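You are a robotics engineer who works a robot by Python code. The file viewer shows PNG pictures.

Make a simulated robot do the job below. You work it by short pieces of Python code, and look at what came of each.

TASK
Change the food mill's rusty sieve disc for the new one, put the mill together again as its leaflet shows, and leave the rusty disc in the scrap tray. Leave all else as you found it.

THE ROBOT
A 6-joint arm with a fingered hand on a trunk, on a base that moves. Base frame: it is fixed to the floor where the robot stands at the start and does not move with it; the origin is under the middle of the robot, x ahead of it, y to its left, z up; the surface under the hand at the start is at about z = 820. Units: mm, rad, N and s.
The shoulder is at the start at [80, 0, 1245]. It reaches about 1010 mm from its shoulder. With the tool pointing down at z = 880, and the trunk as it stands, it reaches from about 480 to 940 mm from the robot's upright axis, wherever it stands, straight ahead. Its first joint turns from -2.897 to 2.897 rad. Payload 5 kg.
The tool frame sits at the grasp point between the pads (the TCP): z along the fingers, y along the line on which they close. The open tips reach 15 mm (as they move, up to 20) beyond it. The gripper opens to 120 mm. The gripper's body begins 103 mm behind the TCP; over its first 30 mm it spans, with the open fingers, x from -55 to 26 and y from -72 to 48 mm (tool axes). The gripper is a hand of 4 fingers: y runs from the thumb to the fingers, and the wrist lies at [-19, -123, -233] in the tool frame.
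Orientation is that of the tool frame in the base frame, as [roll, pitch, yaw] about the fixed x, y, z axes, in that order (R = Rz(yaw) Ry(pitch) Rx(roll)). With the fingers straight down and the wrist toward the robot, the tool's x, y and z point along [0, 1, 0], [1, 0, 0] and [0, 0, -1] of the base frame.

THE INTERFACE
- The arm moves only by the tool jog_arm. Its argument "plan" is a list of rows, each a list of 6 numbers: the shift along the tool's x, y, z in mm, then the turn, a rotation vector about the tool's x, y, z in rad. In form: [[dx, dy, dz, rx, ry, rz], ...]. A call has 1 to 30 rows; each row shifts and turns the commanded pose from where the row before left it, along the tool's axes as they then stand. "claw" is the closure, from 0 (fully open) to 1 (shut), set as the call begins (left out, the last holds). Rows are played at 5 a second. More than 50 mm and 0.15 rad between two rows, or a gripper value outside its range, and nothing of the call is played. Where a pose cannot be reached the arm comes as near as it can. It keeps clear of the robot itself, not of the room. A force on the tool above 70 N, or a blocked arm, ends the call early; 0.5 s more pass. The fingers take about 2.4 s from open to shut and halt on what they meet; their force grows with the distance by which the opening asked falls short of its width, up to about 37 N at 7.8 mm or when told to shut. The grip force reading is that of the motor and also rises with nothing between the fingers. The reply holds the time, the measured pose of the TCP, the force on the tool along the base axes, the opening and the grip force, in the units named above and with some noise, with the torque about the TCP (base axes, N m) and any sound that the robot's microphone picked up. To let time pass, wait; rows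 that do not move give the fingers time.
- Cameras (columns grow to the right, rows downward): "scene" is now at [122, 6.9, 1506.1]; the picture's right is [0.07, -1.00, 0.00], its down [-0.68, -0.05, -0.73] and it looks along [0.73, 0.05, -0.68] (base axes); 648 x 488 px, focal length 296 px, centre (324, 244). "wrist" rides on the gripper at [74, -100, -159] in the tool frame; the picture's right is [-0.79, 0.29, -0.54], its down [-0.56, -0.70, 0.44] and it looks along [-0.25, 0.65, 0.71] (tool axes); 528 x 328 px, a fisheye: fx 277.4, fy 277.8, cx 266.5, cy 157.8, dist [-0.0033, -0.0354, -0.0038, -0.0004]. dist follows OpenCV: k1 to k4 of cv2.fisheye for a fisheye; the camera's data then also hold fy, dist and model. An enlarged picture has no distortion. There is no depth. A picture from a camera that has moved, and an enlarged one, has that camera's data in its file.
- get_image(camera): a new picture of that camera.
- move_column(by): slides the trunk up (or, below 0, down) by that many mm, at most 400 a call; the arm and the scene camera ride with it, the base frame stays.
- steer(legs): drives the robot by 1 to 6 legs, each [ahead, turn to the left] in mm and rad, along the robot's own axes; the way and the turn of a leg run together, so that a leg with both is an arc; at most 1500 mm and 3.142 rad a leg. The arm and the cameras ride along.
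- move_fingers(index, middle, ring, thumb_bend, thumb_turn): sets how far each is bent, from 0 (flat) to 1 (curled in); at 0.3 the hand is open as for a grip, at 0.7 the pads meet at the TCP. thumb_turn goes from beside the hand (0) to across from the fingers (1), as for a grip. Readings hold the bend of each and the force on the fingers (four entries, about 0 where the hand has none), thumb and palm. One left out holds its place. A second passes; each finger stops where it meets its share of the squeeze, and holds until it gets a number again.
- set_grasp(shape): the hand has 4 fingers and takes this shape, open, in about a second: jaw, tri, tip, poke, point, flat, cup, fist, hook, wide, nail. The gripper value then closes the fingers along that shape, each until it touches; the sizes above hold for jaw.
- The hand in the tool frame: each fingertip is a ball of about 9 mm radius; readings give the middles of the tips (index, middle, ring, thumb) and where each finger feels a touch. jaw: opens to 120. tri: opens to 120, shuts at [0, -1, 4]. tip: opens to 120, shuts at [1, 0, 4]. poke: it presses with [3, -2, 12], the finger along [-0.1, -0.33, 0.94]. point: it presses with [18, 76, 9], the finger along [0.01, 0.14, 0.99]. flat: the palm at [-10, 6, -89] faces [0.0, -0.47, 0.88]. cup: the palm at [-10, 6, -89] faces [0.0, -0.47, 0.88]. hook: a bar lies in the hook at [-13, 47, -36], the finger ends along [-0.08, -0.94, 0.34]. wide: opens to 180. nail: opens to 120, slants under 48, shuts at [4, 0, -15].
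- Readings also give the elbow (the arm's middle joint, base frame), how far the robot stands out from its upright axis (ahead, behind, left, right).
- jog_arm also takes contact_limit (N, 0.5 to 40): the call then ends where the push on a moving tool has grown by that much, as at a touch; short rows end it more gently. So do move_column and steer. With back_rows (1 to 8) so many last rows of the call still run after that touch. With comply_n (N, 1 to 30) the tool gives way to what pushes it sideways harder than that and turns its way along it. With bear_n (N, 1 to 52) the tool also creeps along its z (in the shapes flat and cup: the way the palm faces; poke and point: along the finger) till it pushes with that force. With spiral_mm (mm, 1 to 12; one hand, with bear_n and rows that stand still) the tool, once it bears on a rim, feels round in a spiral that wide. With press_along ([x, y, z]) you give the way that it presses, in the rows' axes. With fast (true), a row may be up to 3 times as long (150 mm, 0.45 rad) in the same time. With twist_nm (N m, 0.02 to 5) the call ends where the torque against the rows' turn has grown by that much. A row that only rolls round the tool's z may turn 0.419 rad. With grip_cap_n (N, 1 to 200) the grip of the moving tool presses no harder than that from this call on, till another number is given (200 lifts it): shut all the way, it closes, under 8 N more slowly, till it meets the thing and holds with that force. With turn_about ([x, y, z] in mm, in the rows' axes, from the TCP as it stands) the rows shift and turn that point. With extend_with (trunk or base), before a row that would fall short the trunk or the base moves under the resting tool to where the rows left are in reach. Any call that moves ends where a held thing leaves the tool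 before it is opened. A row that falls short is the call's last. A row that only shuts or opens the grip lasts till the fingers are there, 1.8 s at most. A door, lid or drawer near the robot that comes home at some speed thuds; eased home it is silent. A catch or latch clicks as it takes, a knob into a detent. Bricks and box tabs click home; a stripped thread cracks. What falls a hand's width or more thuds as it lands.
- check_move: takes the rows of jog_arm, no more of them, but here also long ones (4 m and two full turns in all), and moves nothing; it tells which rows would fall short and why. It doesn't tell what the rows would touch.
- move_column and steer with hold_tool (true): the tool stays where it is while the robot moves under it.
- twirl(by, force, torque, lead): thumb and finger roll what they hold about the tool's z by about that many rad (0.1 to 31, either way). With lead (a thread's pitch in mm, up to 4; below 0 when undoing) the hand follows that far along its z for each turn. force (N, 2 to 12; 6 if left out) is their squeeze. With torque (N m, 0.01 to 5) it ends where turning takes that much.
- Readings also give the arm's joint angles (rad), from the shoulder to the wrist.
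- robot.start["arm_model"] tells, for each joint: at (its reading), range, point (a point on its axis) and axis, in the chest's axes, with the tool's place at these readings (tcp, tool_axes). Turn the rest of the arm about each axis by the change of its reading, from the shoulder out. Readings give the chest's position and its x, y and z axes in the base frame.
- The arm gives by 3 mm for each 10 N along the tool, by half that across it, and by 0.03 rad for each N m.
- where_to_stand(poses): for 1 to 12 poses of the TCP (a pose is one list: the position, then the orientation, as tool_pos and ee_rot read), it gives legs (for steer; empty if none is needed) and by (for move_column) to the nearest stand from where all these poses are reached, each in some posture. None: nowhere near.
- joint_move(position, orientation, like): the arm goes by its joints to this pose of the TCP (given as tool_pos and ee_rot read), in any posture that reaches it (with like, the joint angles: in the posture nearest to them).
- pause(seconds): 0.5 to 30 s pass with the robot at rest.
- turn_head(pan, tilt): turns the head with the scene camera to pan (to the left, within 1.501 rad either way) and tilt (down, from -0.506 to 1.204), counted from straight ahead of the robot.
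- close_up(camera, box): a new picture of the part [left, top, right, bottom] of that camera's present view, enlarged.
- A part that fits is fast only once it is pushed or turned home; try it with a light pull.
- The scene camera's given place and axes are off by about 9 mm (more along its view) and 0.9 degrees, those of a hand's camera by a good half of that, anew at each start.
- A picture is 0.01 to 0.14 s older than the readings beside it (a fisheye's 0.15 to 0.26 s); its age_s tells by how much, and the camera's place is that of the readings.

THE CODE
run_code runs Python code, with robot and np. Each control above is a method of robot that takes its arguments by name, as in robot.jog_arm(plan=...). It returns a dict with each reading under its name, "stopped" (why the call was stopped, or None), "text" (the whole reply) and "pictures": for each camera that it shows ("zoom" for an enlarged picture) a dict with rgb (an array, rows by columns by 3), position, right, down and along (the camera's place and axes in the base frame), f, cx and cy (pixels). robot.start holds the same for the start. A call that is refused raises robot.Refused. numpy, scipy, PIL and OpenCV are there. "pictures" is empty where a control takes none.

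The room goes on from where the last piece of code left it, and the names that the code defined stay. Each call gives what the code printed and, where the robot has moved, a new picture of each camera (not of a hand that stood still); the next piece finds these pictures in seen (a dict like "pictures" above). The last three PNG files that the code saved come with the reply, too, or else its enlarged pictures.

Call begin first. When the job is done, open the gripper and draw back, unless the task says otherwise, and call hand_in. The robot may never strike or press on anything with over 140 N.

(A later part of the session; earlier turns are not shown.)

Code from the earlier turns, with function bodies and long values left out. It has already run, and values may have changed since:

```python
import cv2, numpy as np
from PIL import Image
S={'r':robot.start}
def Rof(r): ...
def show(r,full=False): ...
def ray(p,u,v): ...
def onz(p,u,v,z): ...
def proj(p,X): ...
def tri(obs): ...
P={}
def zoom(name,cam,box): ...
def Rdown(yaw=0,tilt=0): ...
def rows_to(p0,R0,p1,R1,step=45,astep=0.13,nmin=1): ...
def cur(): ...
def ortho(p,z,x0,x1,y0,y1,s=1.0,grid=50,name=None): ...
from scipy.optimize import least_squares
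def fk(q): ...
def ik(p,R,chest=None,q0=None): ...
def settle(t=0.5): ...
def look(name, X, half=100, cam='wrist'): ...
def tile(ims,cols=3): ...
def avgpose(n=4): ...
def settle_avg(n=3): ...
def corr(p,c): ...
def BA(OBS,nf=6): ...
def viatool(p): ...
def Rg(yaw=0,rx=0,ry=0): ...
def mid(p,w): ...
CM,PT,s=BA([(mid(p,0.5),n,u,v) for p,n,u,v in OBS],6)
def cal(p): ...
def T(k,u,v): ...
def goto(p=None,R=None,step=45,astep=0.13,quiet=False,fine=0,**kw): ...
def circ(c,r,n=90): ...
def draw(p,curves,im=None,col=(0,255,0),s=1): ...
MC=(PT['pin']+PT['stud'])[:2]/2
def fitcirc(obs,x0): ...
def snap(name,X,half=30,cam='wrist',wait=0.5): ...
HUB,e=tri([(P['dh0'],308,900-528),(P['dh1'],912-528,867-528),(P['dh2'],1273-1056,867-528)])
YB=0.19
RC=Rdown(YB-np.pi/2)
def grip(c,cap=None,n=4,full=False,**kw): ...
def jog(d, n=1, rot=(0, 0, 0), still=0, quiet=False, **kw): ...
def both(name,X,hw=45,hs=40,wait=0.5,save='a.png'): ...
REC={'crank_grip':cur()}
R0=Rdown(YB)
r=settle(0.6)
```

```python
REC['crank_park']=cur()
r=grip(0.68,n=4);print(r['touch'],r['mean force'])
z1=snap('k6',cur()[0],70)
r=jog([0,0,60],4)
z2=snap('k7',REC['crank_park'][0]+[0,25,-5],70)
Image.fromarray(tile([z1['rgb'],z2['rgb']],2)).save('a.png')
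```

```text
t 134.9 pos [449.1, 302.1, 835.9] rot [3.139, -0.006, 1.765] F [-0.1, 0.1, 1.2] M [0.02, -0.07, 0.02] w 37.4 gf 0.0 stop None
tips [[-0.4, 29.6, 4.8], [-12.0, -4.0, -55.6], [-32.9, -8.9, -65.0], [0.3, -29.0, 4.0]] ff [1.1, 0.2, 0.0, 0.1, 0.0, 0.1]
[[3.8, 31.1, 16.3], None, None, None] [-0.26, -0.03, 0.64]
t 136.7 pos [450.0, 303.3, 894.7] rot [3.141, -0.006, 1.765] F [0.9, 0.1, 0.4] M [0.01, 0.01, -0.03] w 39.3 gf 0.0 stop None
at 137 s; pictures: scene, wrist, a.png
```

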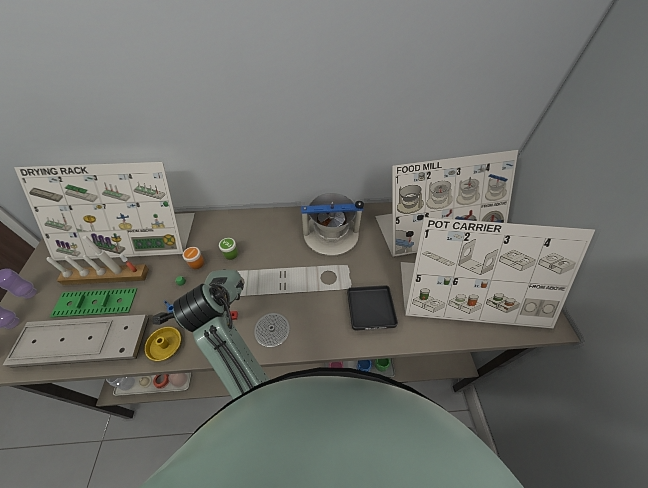

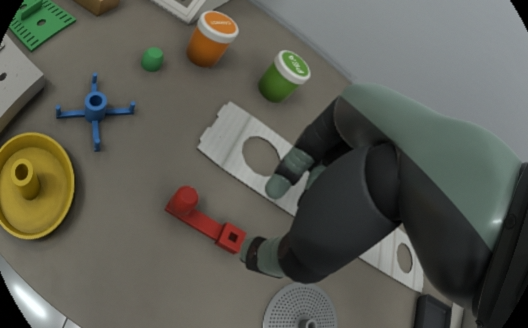

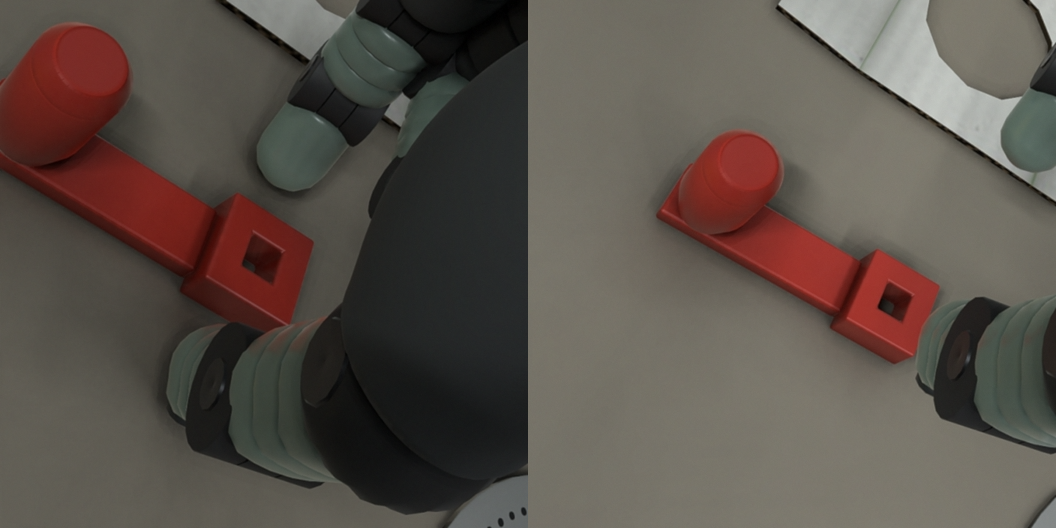

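```python
NUT=np.array([809.9,-38.9,965.2])
goto([470,280,980],R0,quiet=True)
goto([700,20,1030],R0,quiet=True,claw=0.6)
goto([NUT[0],NUT[1],1010],R0,fine=1)
z1=snap('n0',NUT,35)
goto([NUT[0],NUT[1]-0.7,980],R0,quiet=True,step=20)
goto([NUT[0],NUT[1]-0.7,965.5],R0,step=8,contact_limit=4,fine=1)
z2=snap('n1',NUT,35);z3=snap('n1s',NUT,40,'scene',wait=0)
Image.fromarray(tile([draw(z1,[circ(NUT,14.1),PT['stud']]),draw(z2,[circ(NUT,14.1),PT['stud']]),z3['rgb']],3)).save('a.png');show(S['r'])
```

```text
t 142.7 pos [810.5, -38.4, 1009.5] rot [-3.139, 0.006, 1.767] F [0.7, -0.3, 0.0] M [0.0, 0.02, -0.01] w 46.9 gf 0.0 stop None
t 145.8 pos [809.8, -39.6, 965.3] rot [3.138, 0.005, 1.767] F [0.3, -0.8, 0.1] M [0.0, -0.05, 0.05] w 46.9 gf 0.0 stop None
t 146.3 pos [809.7, -39.6, 965.2] rot [3.138, 0.005, 1.767] F [-0.4, -0.9, 0.1] M [0.0, 0.01, 0.0] w 46.9 gf 0.1 stop None
at 146 s; pictures: scene, wrist, a.png
```

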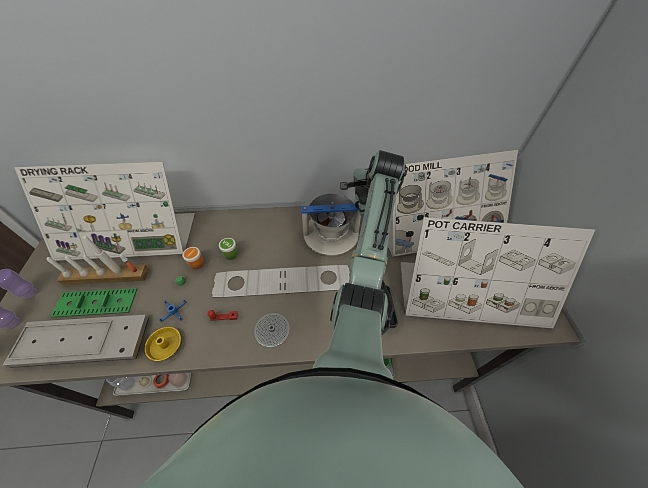

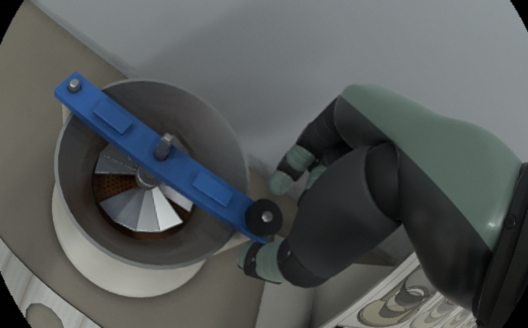

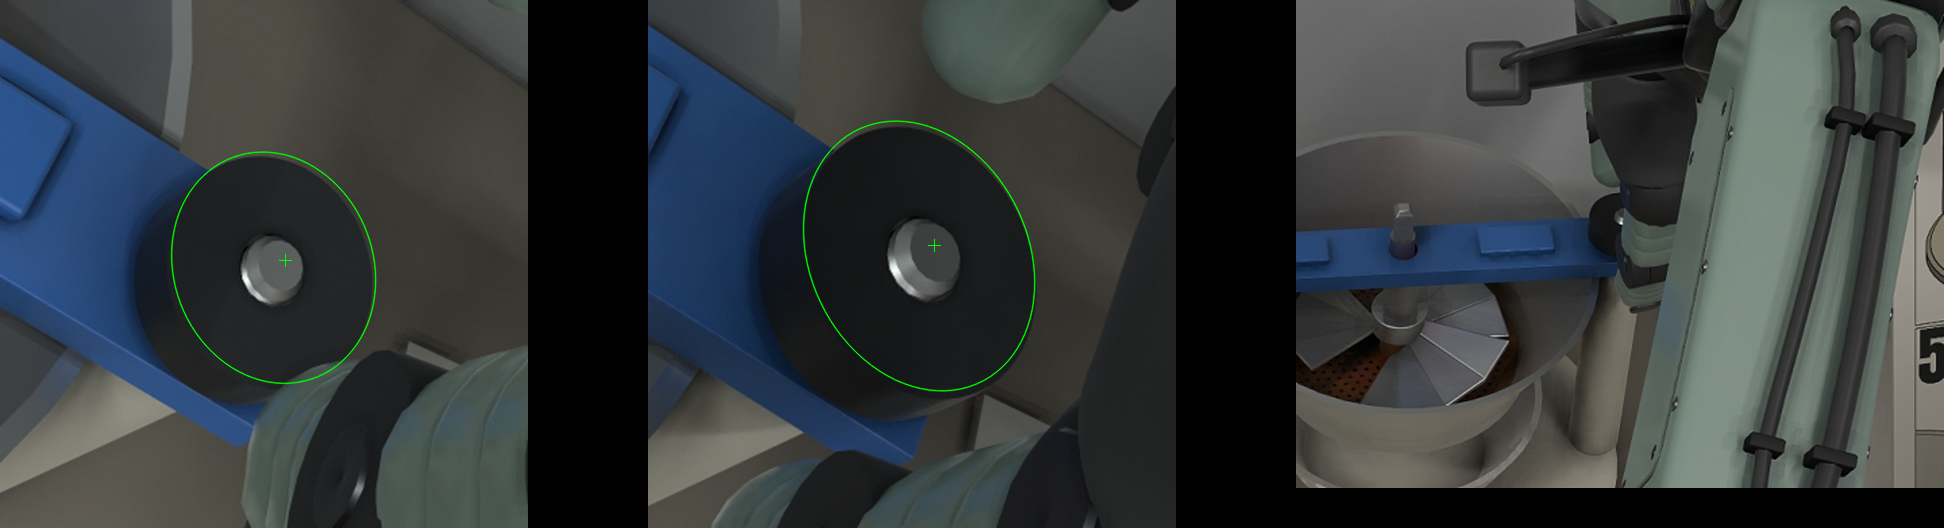

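```python
REC['nut_grip']=cur()
r=robot.twirl(by=-6.28,force=8,lead=-1.25);show(r,True)
z1=snap('n2',NUT,35);z2=snap('n2m',[793,48,950],110,wait=0)
Image.fromarray(tile([draw(z1,[circ(NUT,14.1),PT['stud']]),draw(z2,[PT[n] for n in ('pin','shaft','bBL','bFL')])],2)).save('a.png');show(S['r'])
```

```text
t 218.5 pos [809.2, -39.5, 966.8] rot [-3.139, 0.023, 1.752] F [-0.9, -0.6, -0.5] M [-0.02, -0.03, -0.01] w 31.5 gf 0.0 stop None
clock: 218.5
tool_pos: [809.2, -39.5, 966.8]
ee_rot: [-3.139, 0.023, 1.752]
force: [-0.9, -0.6, -0.5]
mean force: [-0.11, 0.15, -0.21]
moment: [-0.02, -0.03, -0.01]
width: 31.5
finger_force: 0.0
shape: tip
bend: [0.58, 0.93, 0.95, 0.59, 1.0]
finger forces: [0.0, 0.0, 0.0, 0.0, 0.1, 0.0]
fingertips: [[1.3, 25.6, 4.6], [-12.6, -4.6, -55.4], [-32.9, -9.0, -66.0], [0.7, -26.6, 3.9]]
joint angles: [0.12, 0.688, 0.0, 1.279, 0.166, -1.347, -0.297]
elbow: [367.2, -31.5, 1106.1]
trunk travel left (down, up): [-675.0, 165.0]
robot x, y, heading: [0.0, -1.3, 0.001]
stands out: [864.0, 296.0, 338.0, 338.0]
chest position: [-0.1, 0.9, 1396.9]
chest axes: [[1.0, 0.0, -0.0001], [0.0, 1.0, 0.0], [0.0001, 0.0, 1.0]]
head pan, tilt: [0.099, 0.902]
fingers rolled: -6.283
strokes: 7
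t 219.0 pos [809.2, -39.5, 966.8] rot [-3.139, 0.023, 1.752] F [0.3, 0.3, -0.6] M [0.01, 0.02, 0.03] w 31.5 gf 0.1 stop None
at 219 s; pictures: scene, wrist, a.png
```

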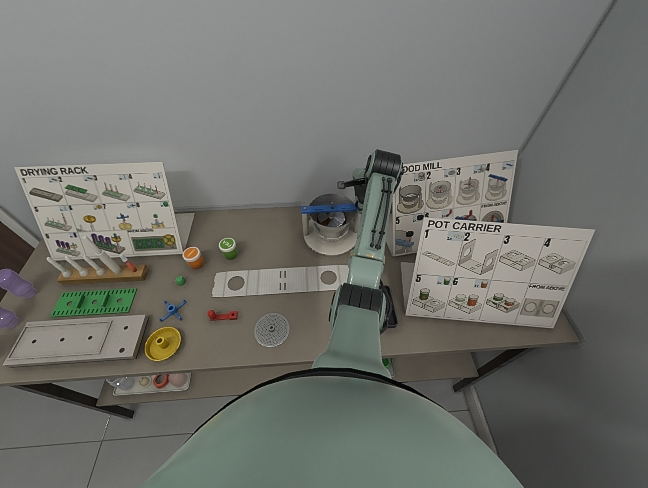

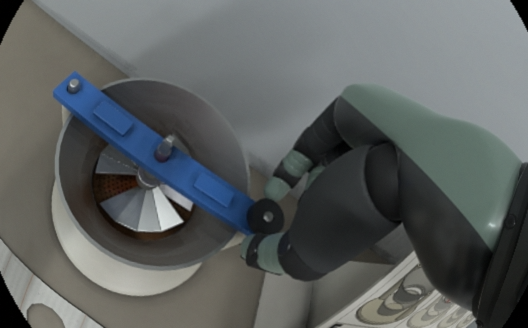

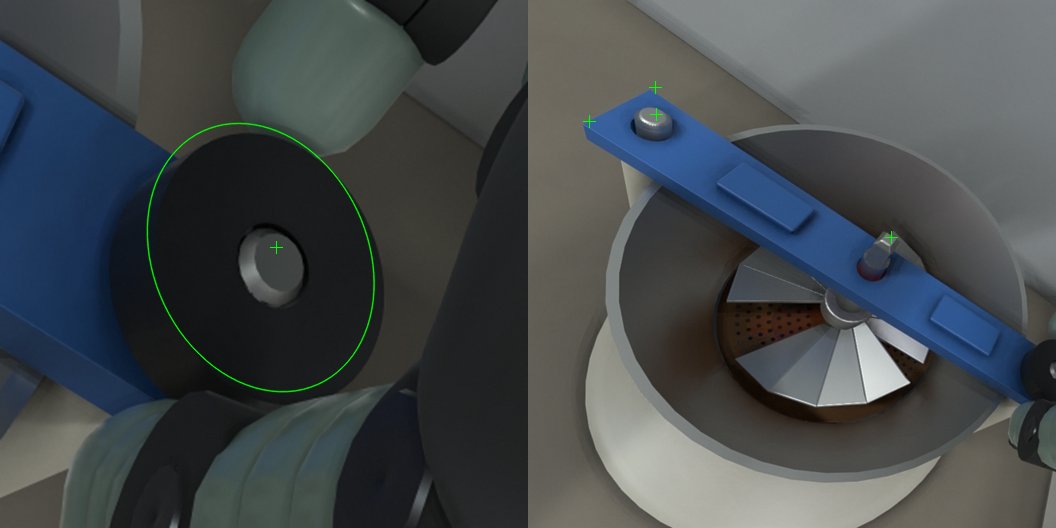

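```python
import time
t0=time.time()
goto([809.6,-39.6,966.8],R0,fine=1)
r=robot.twirl(by=-19,force=6,lead=-1.25);show(r);print(r['text'][-200:])
print(time.time()-t0)
z1=snap('n3',NUT,35);z2=snap('n3m',[793,48,950],110,wait=0)
Image.fromarray(tile([draw(z1,[circ(NUT+[0,0,5],14.1),PT['stud']]),draw(z2,[PT[n] for n in ('pin','shaft','bBL','bFL')])],2)).save('a.png');show(S['r'])
```

```text
t 220.3 pos [809.6, -41.1, 967.3] rot [3.136, 0.001, 1.762] F [-0.1, -0.2, 0.2] M [-0.01, -0.01, -0.01] w 31.5 gf 0.0 stop None
t 288.6 pos [807.0, -38.1, 969.9] rot [3.138, 0.003, 2.448] F [-0.3, 0.9, -0.1] M [0.0, 0.0, -0.01] w 49.2 gf 0.0 stop None
[877.0, 296.0, 338.0, 338.0]
chest position: [-0.1, 0.8, 1396.9]
chest axes: [[1.0, 0.0, -0.0001], [0.0, 1.0, 0.0], [0.0001, 0.0, 1.0]]
head pan, tilt: [0.099, 0.902]
fingers rolled: -5.934
strokes: 5
72.862553358078
t 289.1 pos [807.0, -38.1, 969.9] rot [3.138, 0.003, 2.448] F [0.2, 0.1, -0.1] M [0.01, 0.03, -0.02] w 49.2 gf 0.0 stop None
at 289 s; pictures: scene, wrist, a.png
```

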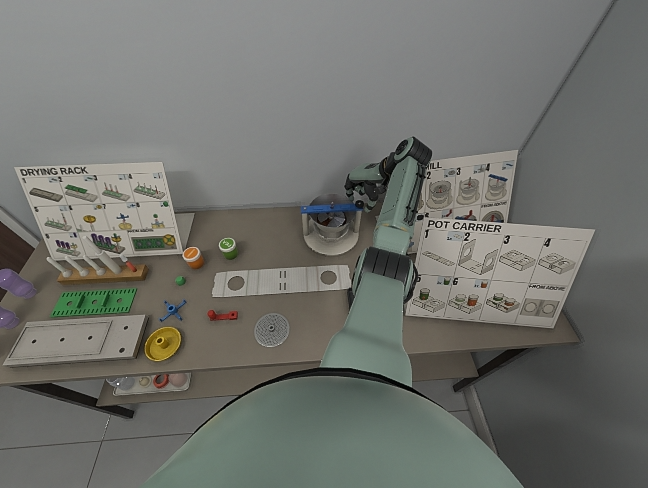

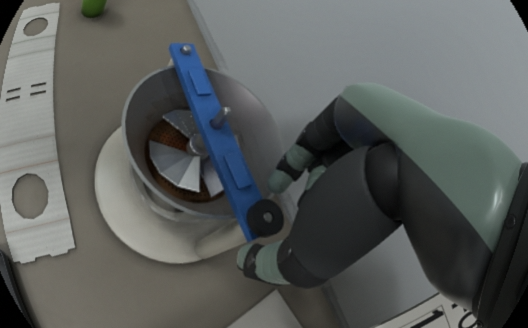

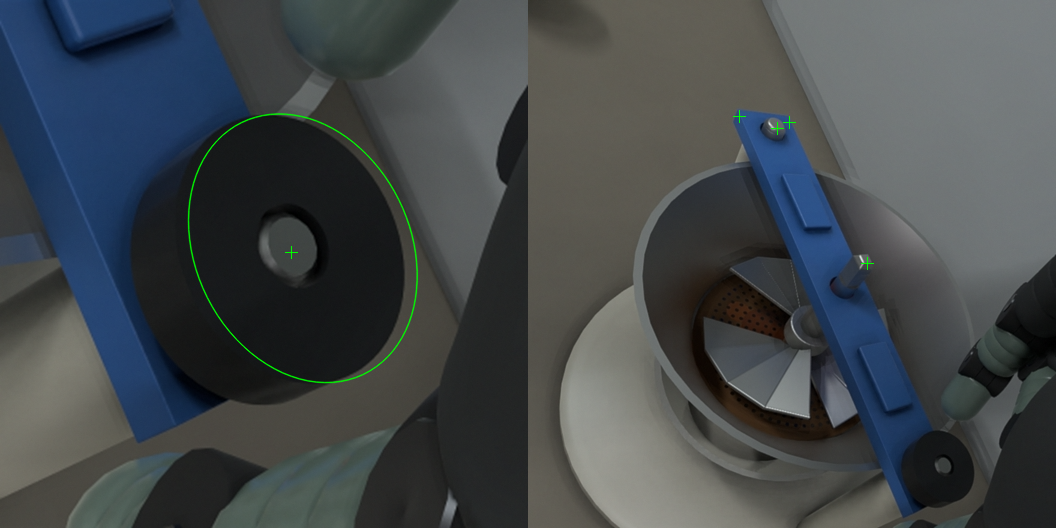

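```python
print(r['text']);print({k:v for k,v in r.items() if k not in('text','pictures')}.keys())
print(onz(P['n3m'],777-528,126,959.2),onz(P['n3m'],862-528,259,976),onz(P['n3'],293,246,967.3))
```

```text
clock: 288.6
tool_pos: [807.0, -38.1, 969.9]
ee_rot: [3.138, 0.003, 2.448]
force: [-0.3, 0.9, -0.1]
mean force: [-0.12, -0.07, -0.15]
moment: [0.0, 0.0, -0.01]
width: 49.2
finger_force: 0.0
shape: tip
bend: [0.53, 0.93, 0.95, 0.54, 1.0]
finger forces: [0.1, 0.1, 0.0, 0.1, 0.0, 0.1]
fingertips: [[-0.3, 34.1, 5.2], [-10.7, -4.4, -56.7], [-33.1, -8.5, -65.6], [-0.1, -34.7, 3.0]]
joint angles: [0.215, 0.883, 0.0, 0.906, 0.569, -1.468, -1.061]
elbow: [411.1, -70.3, 1166.9]
trunk travel left (down, up): [-675.0, 165.0]
robot x, y, heading: [0.0, -1.3, 0.001]
stands out: [877.0, 296.0, 338.0, 338.0]
chest position: [-0.1, 0.8, 1396.9]
chest axes: [[1.0, 0.0, -0.0001], [0.0, 1.0, 0.0], [0.0001, 0.0, 1.0]]
head pan, tilt: [0.099, 0.902]
fingers rolled: -5.934
strokes: 5
dict_keys(['stopped', 'clock', 'tool_pos', 'ee_rot', 'force', 'mean force', 'moment', 'width', 'finger_force', 'shape', 'bend', 'finger forces', 'fingertips', 'joint angles', 'elbow', 'trunk travel left (down, up)', 'robot x, y, heading', 'stands out', 'chest position', 'chest axes', 'head pan, tilt', 'fingers rolled', 'strokes'])
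[776.785 136.735 959.2  ] [792.439  50.283 976.   ] [810.434 -38.337 967.3  ]
at 289 s; pictures: none, as the robot has not moved
```

```python
goto([809.8,-39.4,968.3],R0,fine=1)
r=robot.twirl(by=-12.5,force=8,lead=-1.5);show(r);print(r['text'][-100:])
z1=snap('n4',cur()[0],35);z2=snap('n4m',[793,48,950],110,wait=0)
Image.fromarray(tile([draw(z1,[circ(NUT+[0,0,6],14.1),PT['stud']]),draw(z2,[PT[n] for n in ('pin','shaft','bBL','bFL')])],2)).save('a.png');show(S['r'])
```

```text
t 291.3 pos [809.6, -38.5, 969.1] rot [3.14, -0.005, 1.765] F [0.0, -0.4, 0.3] M [0.0, 0.01, 0.01] w 49.2 gf 0.0 stop None
t 364.2 pos [809.1, -37.8, 970.0] rot [-3.141, -0.006, 2.298] F [-0.2, 1.2, 0.1] M [-0.04, 0.01, 0.01] w 29.9 gf 0.1 stop None
0.0, 1.0, 0.0], [0.0001, 0.0, 1.0]]
head pan, tilt: [0.099, 0.902]
fingers rolled: -6.807
strokes: 7
t 364.7 pos [809.1, -37.8, 970.0] rot [-3.141, -0.006, 2.298] F [0.0, -0.3, -0.2] M [-0.03, -0.03, -0.04] w 29.9 gf 0.0 stop None
at 365 s; pictures: scene, wrist, a.png
```

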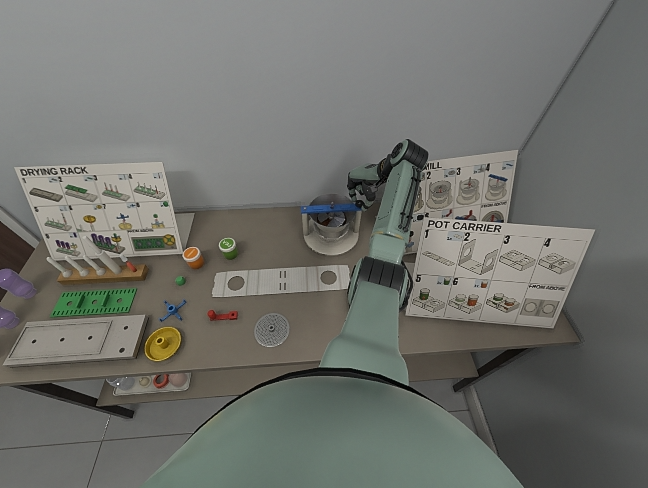

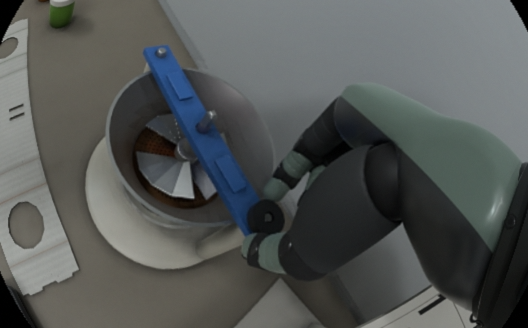

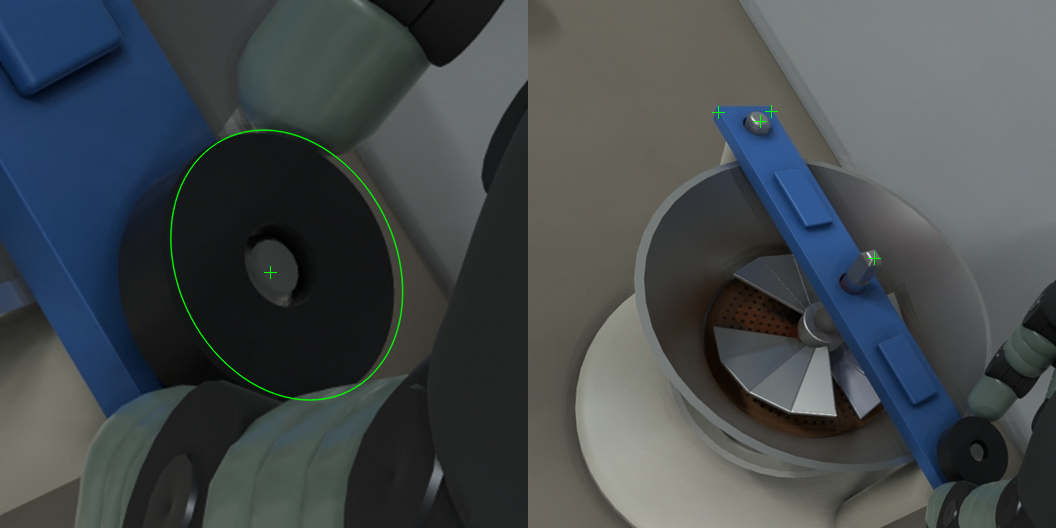

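```python
ROLL=-6.283-5.934-6.807
def undo_once():
    global ROLL
    grip(0.62,n=2)
    zt=965.3+1.5*(-ROLL)/6.283
    goto([809.8,-39.2,zt],R0,fine=1,quiet=True)
    r=robot.twirl(by=-12.5,force=8,lead=-1.5);show(r);ROLL+=r['fingers rolled'];print(r['fingers rolled'],r['strokes'],ROLL/6.283)
    return r
for i in range(2):
    r=undo_once()
    if r['stopped'] or r['finger_force']>1: break
h=1.5*(-ROLL)/6.283;print(h)
z1=snap('n5',cur()[0],35);z2=snap('n5s',NUT,25,'scene',wait=0)
Image.fromarray(tile([draw(z1,[circ(NUT+[0,0,h],14.1),PT['stud']]),z2['rgb']],2)).save('a.png');show(S['r'])
```

```text
t 365.9 pos [809.1, -37.8, 970.0] rot [-3.141, -0.006, 2.298] F [0.7, -0.5, 0.1] M [-0.04, -0.01, 0.03] w 42.7 gf 0.1 stop None
tips [[-0.1, 32.7, 5.0], [-11.0, -4.4, -55.7], [-33.2, -8.1, -65.3], [0.0, -33.6, 3.3]] ff [0.0, 0.0, 0.1, 0.0, 0.1, 0.1]
t 438.0 pos [809.2, -36.8, 977.4] rot [-3.141, -0.005, 2.297] F [0.0, -0.5, -0.5] M [0.02, 0.0, 0.03] w 20.7 gf 9.0 stop it has come off its thread and is still held
-6.807 7 -4.111252586344103
6.166878879516155
t 438.5 pos [809.3, -36.8, 977.3] rot [-3.141, -0.004, 2.297] F [0.7, 0.6, 0.0] M [0.02, -0.01, 0.01] w 22.0 gf 14.9 stop None
at 438 s; pictures: scene, wrist, a.png
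```

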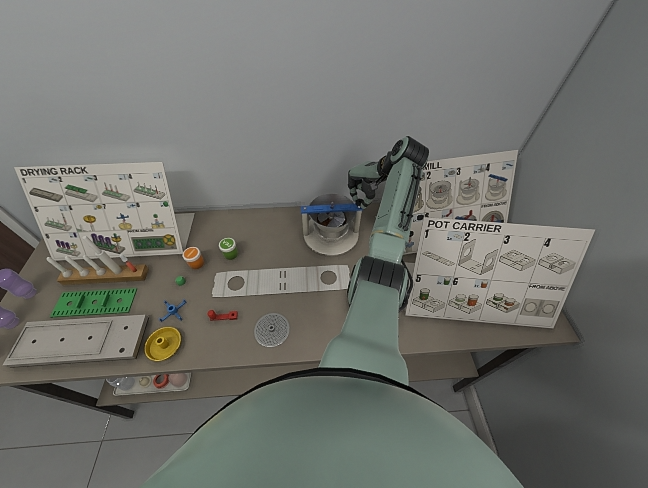

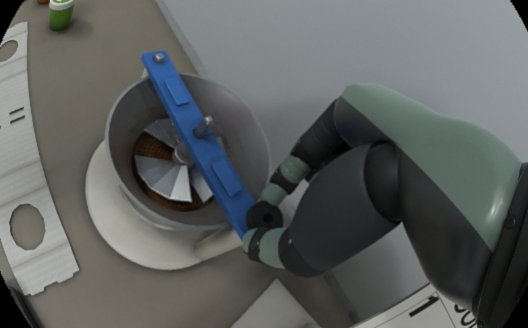

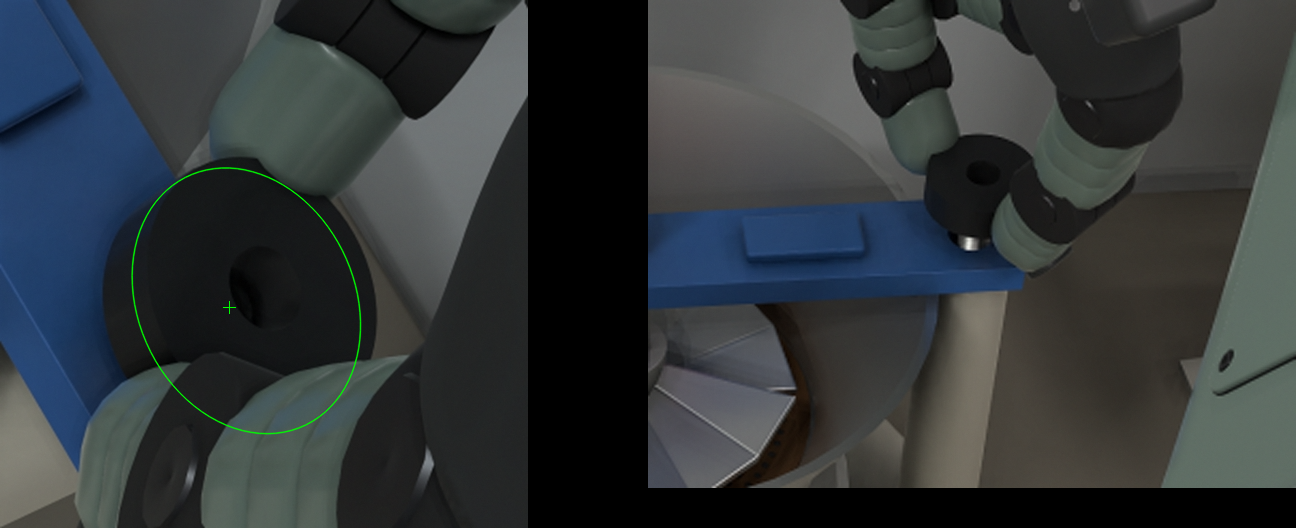

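```python
REC['nut_off']=cur();print(S['r']['touch'],S['r']['fingertips'])
r=jog([0,0,18],9,still=2,contact_limit=5);print(r['mean force'],r['touch'])
z1=snap('n6',cur()[0],35);z2=snap('n6s',NUT+[0,0,8],25,'scene',wait=0)
Image.fromarray(tile([z1['rgb'],z2['rgb']],2)).save('a.png');show(S['r'])
```

```text
[[2.7, 12.7, 4.9], None, None, [1.2, -14.4, 3.0]] [[0.9, 18.5, 6.0], [-10.8, -2.7, -68.7], [-32.9, -4.7, -77.6], [0.3, -22.4, 3.1]]
t 440.8 pos [808.6, -37.2, 995.9] rot [-3.141, -0.004, 2.297] F [-0.6, -0.8, -0.4] M [0.03, 0.0, -0.02] w 21.9 gf 15.1 stop None
[0.21, 0.17, 0.1] [[1.3, 11.7, 4.9], None, None, [0.7, -15.5, 3.3]]
t 441.3 pos [808.5, -37.2, 995.8] rot [-3.141, -0.005, 2.297] F [-0.4, -0.2, -0.4] M [0.02, -0.04, -0.04] w 21.9 gf 14.9 stop None
at 441 s; pictures: scene, wrist, a.png
```

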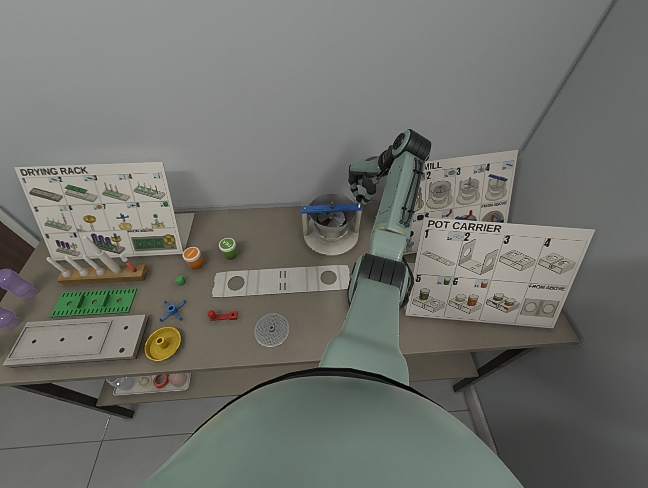

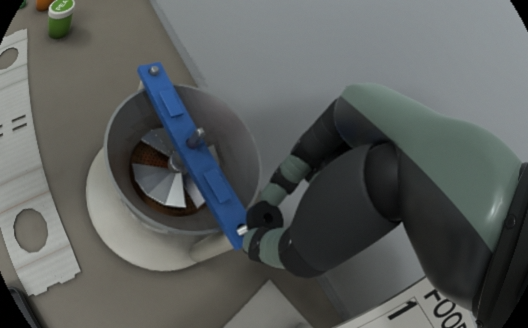

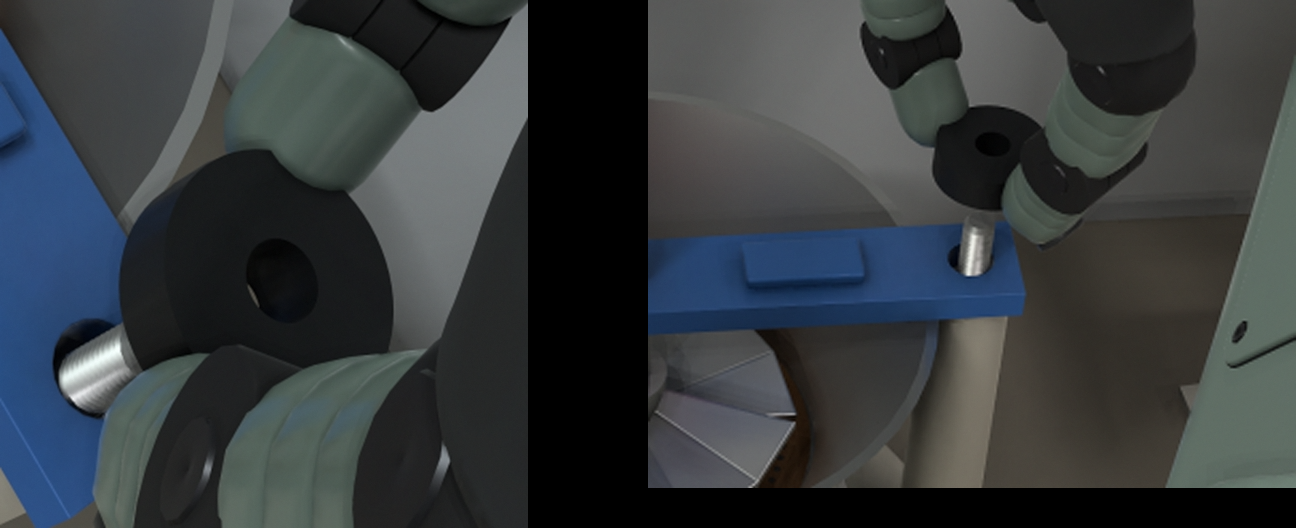

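```python
def intool(p,u,v,zt):
    o=p['tR'].T@(p['position']-p['tp']);d=p['tR'].T@ray(p,u,v);return o+d*(zt-o[2])/d[2]
for zt in (-1,0,1,2): print(intool(P['n6'],282,280,zt))
# crank block top corners on the table
cs=[tri([(P['k6'],*a),(P['k7'],b[0]-528,b[1])]) for a,b in [((237,193),(877,250)),((313,241),(939,285)),((210,273),(853,320))]]
print(cs)
print([onz(P['k6'],*a,830.3) for a in [(237,193),(313,241),(210,273),(263,257)]])
print([onz(P['k7'],a[0]-528,a[1],830.3) for a in [(877,250),(939,285),(853,320),(914,356),(895,301)]])
goto([800,-30,1030],R0,quiet=True,step=20,astep=0.1)
goto([700,60,1030],R0,quiet=True,step=30)
goto([450,302,960],R0,quiet=True,step=30)
goto([450,302,875],R0,step=25,fine=1)
z1=snap('n7',cur()[0]-[0,-10,25],60)
```

```text
[-1.109 -2.153 -1.   ]
[-1.57  -1.527  0.   ]
[-2.03  -0.902  1.   ]
[-2.491 -0.277  2.   ]
[(array([454.893, 313.844, 834.211]), [0.1, 0.1]), (array([460.122, 293.053, 833.301]), [0.3, 0.3]), (array([435.454, 308.487, 833.979]), [0.5, 0.5])]
[array([457.75 , 312.764, 830.3  ]), array([462.316, 291.708, 830.3  ]), array([437.912, 307.975, 830.3  ]), array([449.829, 299.917, 830.3  ])]
[array([457.07 , 313.258, 830.3  ]), array([461.937, 292.467, 830.3  ]), array([436.967, 307.23 , 830.3  ]), array([440.75 , 287.517, 830.3  ]), array([449.116, 300.605, 830.3  ])]
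t 449.0 pos [450.1, 300.6, 876.6] rot [-3.139, 0.0, 1.761] F [0.1, 0.3, 0.5] M [0.0, 0.03, 0.0] w 21.0 gf 15.4 stop None
at 450 s; pictures: scene, wrist, 327_zoom.png
```

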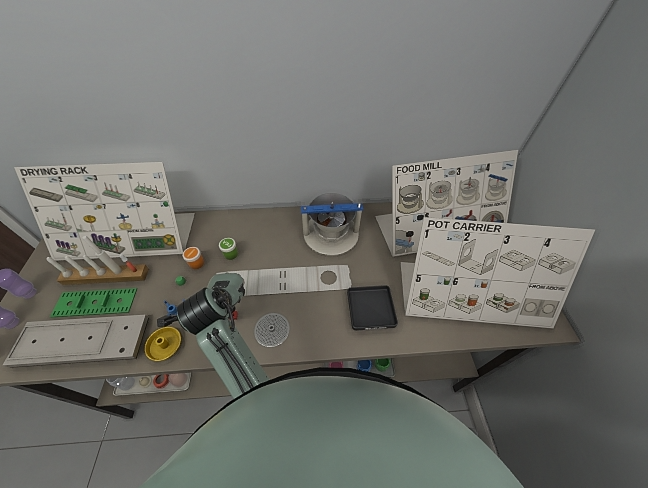

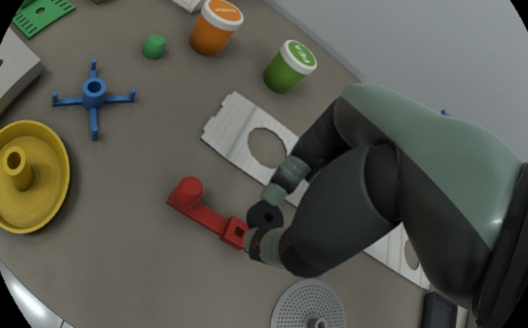

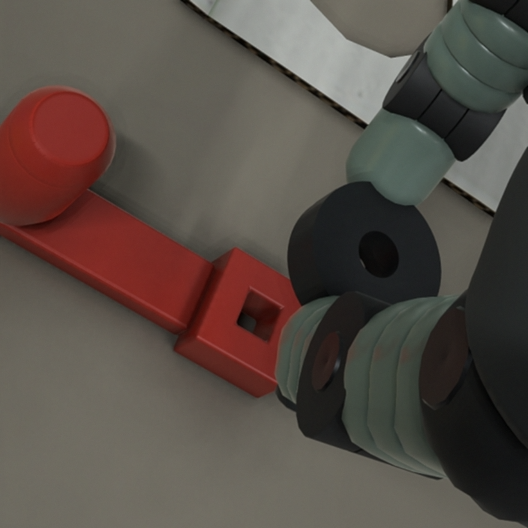

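```python
goto([449,302.5,855],R0,step=8,fine=1)
r=jog([0,0,-16],16,contact_limit=2.0)
r=settle(0.6);show(r);print(r['mean force'],r['touch'])
z1=snap('n8',cur()[0]-[0,-10,8],50,wait=0)
```

```text
t 451.2 pos [449.4, 301.2, 855.8] rot [-3.139, -0.006, 1.761] F [-0.8, -1.3, -0.5] M [0.03, -0.03, -0.02] w 21.0 gf 15.2 stop None
t 454.1 pos [449.0, 303.9, 845.9] rot [-3.139, -0.006, 1.761] F [-0.1, -0.4, 1.2] M [-0.02, -0.01, 0.02] w 21.1 gf 15.3 stop stopped in row 12: the force on the tool changed by as much as was asked; the commanded pose now lies on the row's line, as far along as the tool got
t 454.7 pos [449.1, 303.9, 845.9] rot [-3.139, -0.006, 1.761] F [-0.6, -0.5, 0.9] M [0.04, 0.01, 0.0] w 21.1 gf 14.8 stop None
[0.18, -0.18, 1.17] [[0.4, 12.7, 4.6], None, None, [-0.6, -15.4, 3.4]]
at 455 s; pictures: scene, wrist, 334_zoom.png
```

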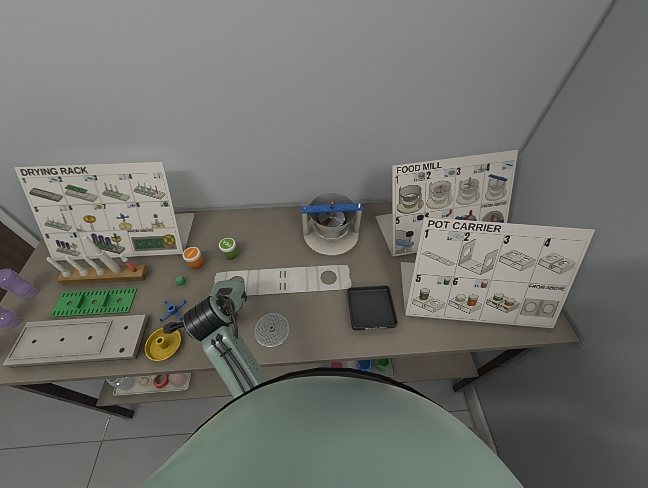

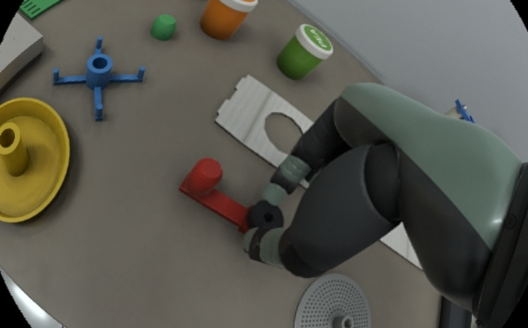

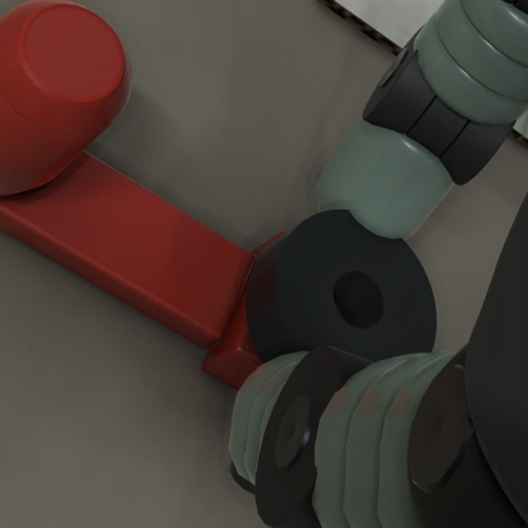

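```python
REC['nut_park']=cur()
r=grip(0.62,n=3)
r=jog([0,0,50],4)
z0=snap('n9',[449,305,840],50)
goto([470,250,950],R0,quiet=True)
TR=np.array([525,-100,830.])
goto([520,-120,1060],R0,quiet=True)
z1=snap('t0',TR,80)
goto([450,-20,1000],Rdown(-0.3),quiet=True)
z2=snap('t1',TR,100)
Image.fromarray(tile([z0['rgb'],z1['rgb'],z2['rgb']],3)).save('a.png')
```

```text
t 456.6 pos [449.2, 304.0, 845.6] rot [-3.139, -0.006, 1.761] F [0.5, -0.1, 0.2] M [-0.03, -0.02, -0.01] w 44.6 gf 0.0 stop None
tips [[-0.1, 32.5, 4.9], [-11.0, -4.9, -55.5], [-32.6, -8.8, -64.4], [-0.3, -33.2, 4.4]] ff [0.0, 0.0, 0.0, 0.1, 0.0, 0.0]
t 457.9 pos [447.8, 303.1, 895.1] rot [-3.139, -0.006, 1.761] F [-0.4, -0.2, -0.5] M [-0.01, -0.04, -0.03] w 44.6 gf 0.0 stop None
Traceback (most recent call last):
  File "code37", line 8, in <module>
    goto([520,-120,1060],R0,quiet=True)
    ~~~~^^^^^^^^^^^^^^^^^^^^^^^^^^^^^^^
  File "code18", line 7, in goto
    if e>1.0: raise Exception('out of reach %s %s'%(q,e))
              ^^^^^^^^^^^^^^^^^^^^^^^^^^^^^^^^^^^^^^^^^^^
Exception: out of reach [ 0.472  0.282  0.     2.32   0.428 -2.007 -0.358] 4.8
at 459 s; pictures: scene, wrist, 340_zoom.png
```

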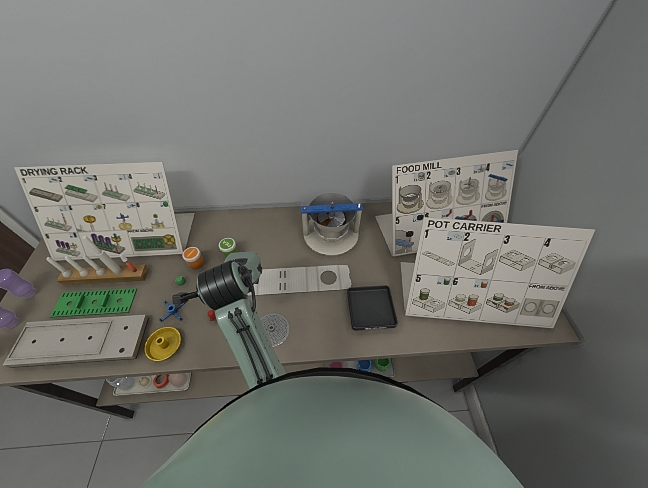

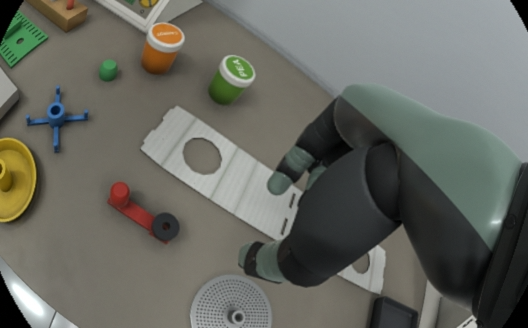

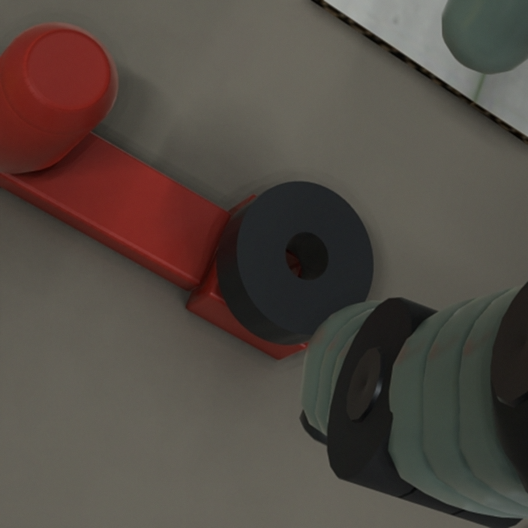

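```python
z1=snap('sA',[793,48,920],40,'scene',wait=0.5);z2=snap('sB',[525,-100,830],45,'scene',wait=0);z3=snap('sC',HUB,45,'scene',wait=0)
Image.fromarray(tile([z1['rgb'],z2['rgb'],z3['rgb']],3)).save('a.png')
```

```text
at 460 s; pictures: scene, wrist, a.png
```

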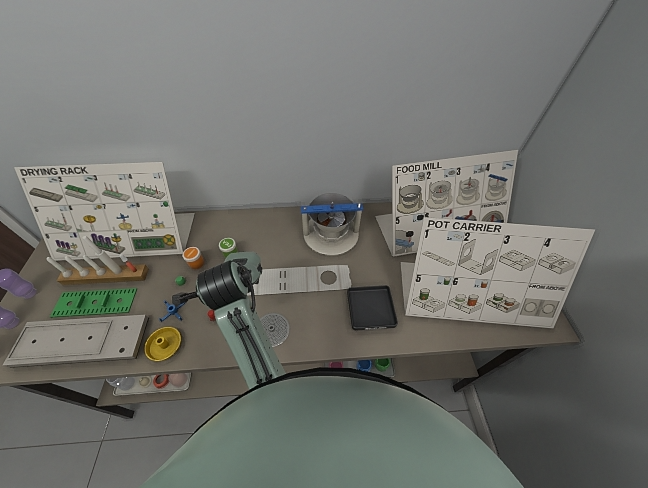

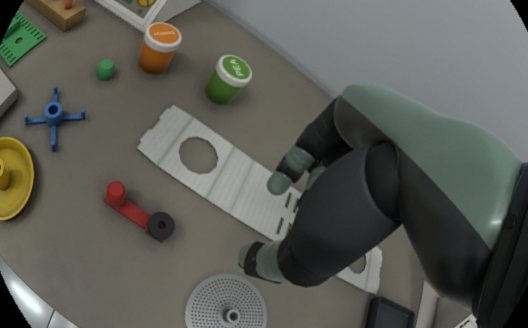

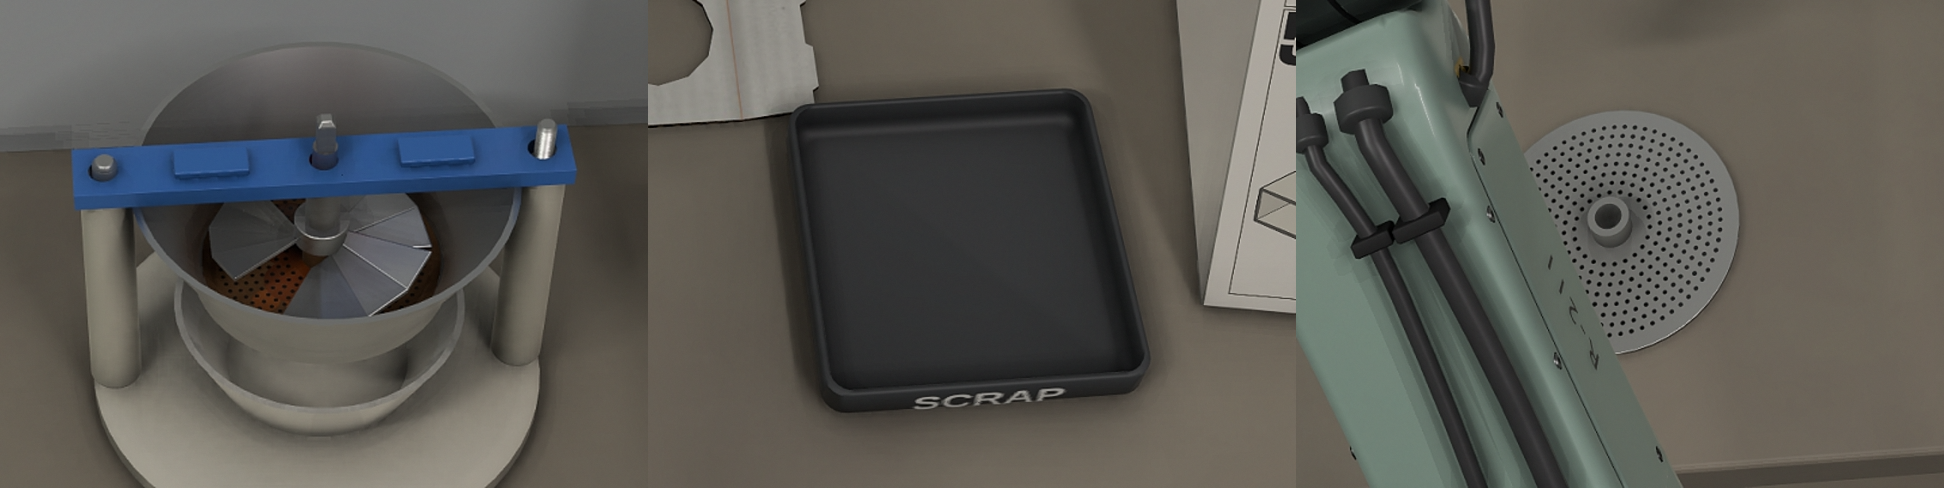

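```python
SO=[(P['s0m'],PT['pin'],175,184),(P['s0m'],PT['shaft'],309,152),(P['s2m'],PT['pin'],135,239),(P['s2m'],PT['shaft'],292,157),(P['s2m'],PT['stud'],451,112),
(P['s2d'],HUB,281,222),(P['sA'],PT['pin'],103,160),(P['sA'],PT['shaft'],325,117),(P['sA'],PT['stud'],547,123),(P['sC'],HUB,1607-1296,215),(P['k1s'],PT['stud'],1192-648,218),(P['k4s'],HUB,1213-648,323)]
def fS(c): return np.r_[np.concatenate([(proj(corr(p,c),X)[0]-[u,v])/p['f']*((X-p['position'])@p['along']) for p,X,u,v in SO]),c[:3]/15,c[3:]/0.03]
s=least_squares(fS,np.zeros(6),x_scale='jac');CS=s.x;print(CS,s.fun)
def cs(n): return corr(P[n],CS)
print('leaflet PC top-left',tri([(cs('s0'),431,224),(cs('s2'),326,251),(corr(seen['scene'],CS),426,219)]))
print('leaflet PC bottom-left',onz(cs('sB'),1204-648,305,820))
print('leaflet FM top-left',tri([(cs('s2'),287,214),(corr(seen['scene'],CS),393,165),(corr(P['w2'],CM),110,36)]))
sB=cs('sB')
b0=onz(sB,985-648,402,820)
for zz in (835,838,840,842):
    print(zz,[onz(sB,u-648,v,zz)[:2] for u,v in [(985,386),(940,97),(808,250),(1118,235)]])
print('front bottom',onz(sB,870-648,411,820),onz(sB,1110-648,395,820))
for zz in (835,838,840,842): print('front top',zz,onz(sB,870-648,394,zz),onz(sB,1110-648,378,zz))
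```

```text
[-0.622  4.738  4.107 -0.008  0.004 -0.013] [-1.275 -1.199 -0.005  0.707  0.228 -0.544  0.001  0.007 -0.074 -0.748  0.252  0.745 -0.364  0.504  0.433  0.344  0.05   0.567  0.232  0.157  0.152
 -0.046  0.369 -0.473 -0.041  0.316  0.274 -0.26   0.12  -0.45 ]
leaflet PC top-left (array([ 702.081, -217.422, 1036.069]), [2.5, 1.8, 4.1])
leaflet PC bottom-left [ 506.531 -199.938  820.   ]
leaflet FM top-left (array([ 849.917, -122.372, 1093.935]), [1.4, 0.5, 1.7])
835 [array([ 455.069, -107.897]), array([583.557, -88.296]), array([505.426, -35.371]), array([ 526.57 , -162.546])]
838 [array([ 453.786, -107.461]), array([581.793, -87.933]), array([503.955, -35.206]), array([ 525.019, -161.905])]
840 [array([ 452.93, -107.17]), array([580.617, -87.691]), array([502.973, -35.095]), array([ 523.985, -161.478])]
842 [array([ 452.074, -106.879]), array([579.441, -87.449]), array([501.992, -34.985]), array([ 522.951, -161.051])]
front bottom [445.939 -64.463 820.   ] [ 463.308 -159.995  820.   ]
front top 835 [446.725 -62.876 835.   ] [ 463.906 -157.136  835.   ]
front top 838 [445.473 -62.608 838.   ] [ 462.59  -156.515  838.   ]
front top 840 [444.638 -62.429 840.   ] [ 461.712 -156.101  840.   ]
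front top 842 [443.803 -62.25  842.   ] [ 460.835 -155.688  842.   ]
at 460 s; pictures: none, as the robot has not moved
```

```python
goto([600,150,1030],R0,quiet=True)
r=show(robot.set_grasp(shape='tri'))
goto([MC[0],MC[1],1020],R0,claw=0.6,fine=1)
zb=snap('b0',[793,48,950],110)
goto([MC[0],MC[1],975],R0,quiet=True,step=15)
goto([MC[0],MC[1],954.3],R0,step=8,contact_limit=4,fine=1)
z1=snap('b1',[793,48,950],110)
Image.fromarray(tile([draw(zb,[PT[n] for n in ('pin','shaft','stud','bBL','bFL')]),draw(z1,[PT[n] for n in ('pin','shaft','stud','bBL','bFL')])],2)).save('a.png');show(S['r']);print(S['r']['fingertips'])
```

```text
t 462.0 pos [599.3, 150.9, 1032.4] rot [3.136, 0.0, 1.762] F [0.3, -0.6, -0.7] M [-0.03, 0.0, 0.0] w 112.4 gf 0.0 stop None
t 464.6 pos [793.4, 48.6, 1019.9] rot [-3.14, -0.003, 1.764] F [0.1, 0.2, -0.6] M [0.01, 0.01, 0.02] w 47.5 gf 0.0 stop None
t 468.2 pos [793.1, 48.8, 954.9] rot [3.135, -0.001, 1.766] F [0.4, -0.2, 0.5] M [0.04, 0.0, 0.02] w 47.5 gf 0.1 stop None
t 468.7 pos [792.9, 48.8, 955.0] rot [3.135, -0.001, 1.766] F [0.4, 0.0, -0.1] M [-0.02, -0.01, -0.04] w 47.5 gf 0.0 stop None
[[11.0, 32.5, 5.3], [-12.5, 31.6, 5.0], [-32.3, -8.1, -66.4], [0.2, -33.8, 3.3]]
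at 469 s; pictures: scene, wrist, a.png
```

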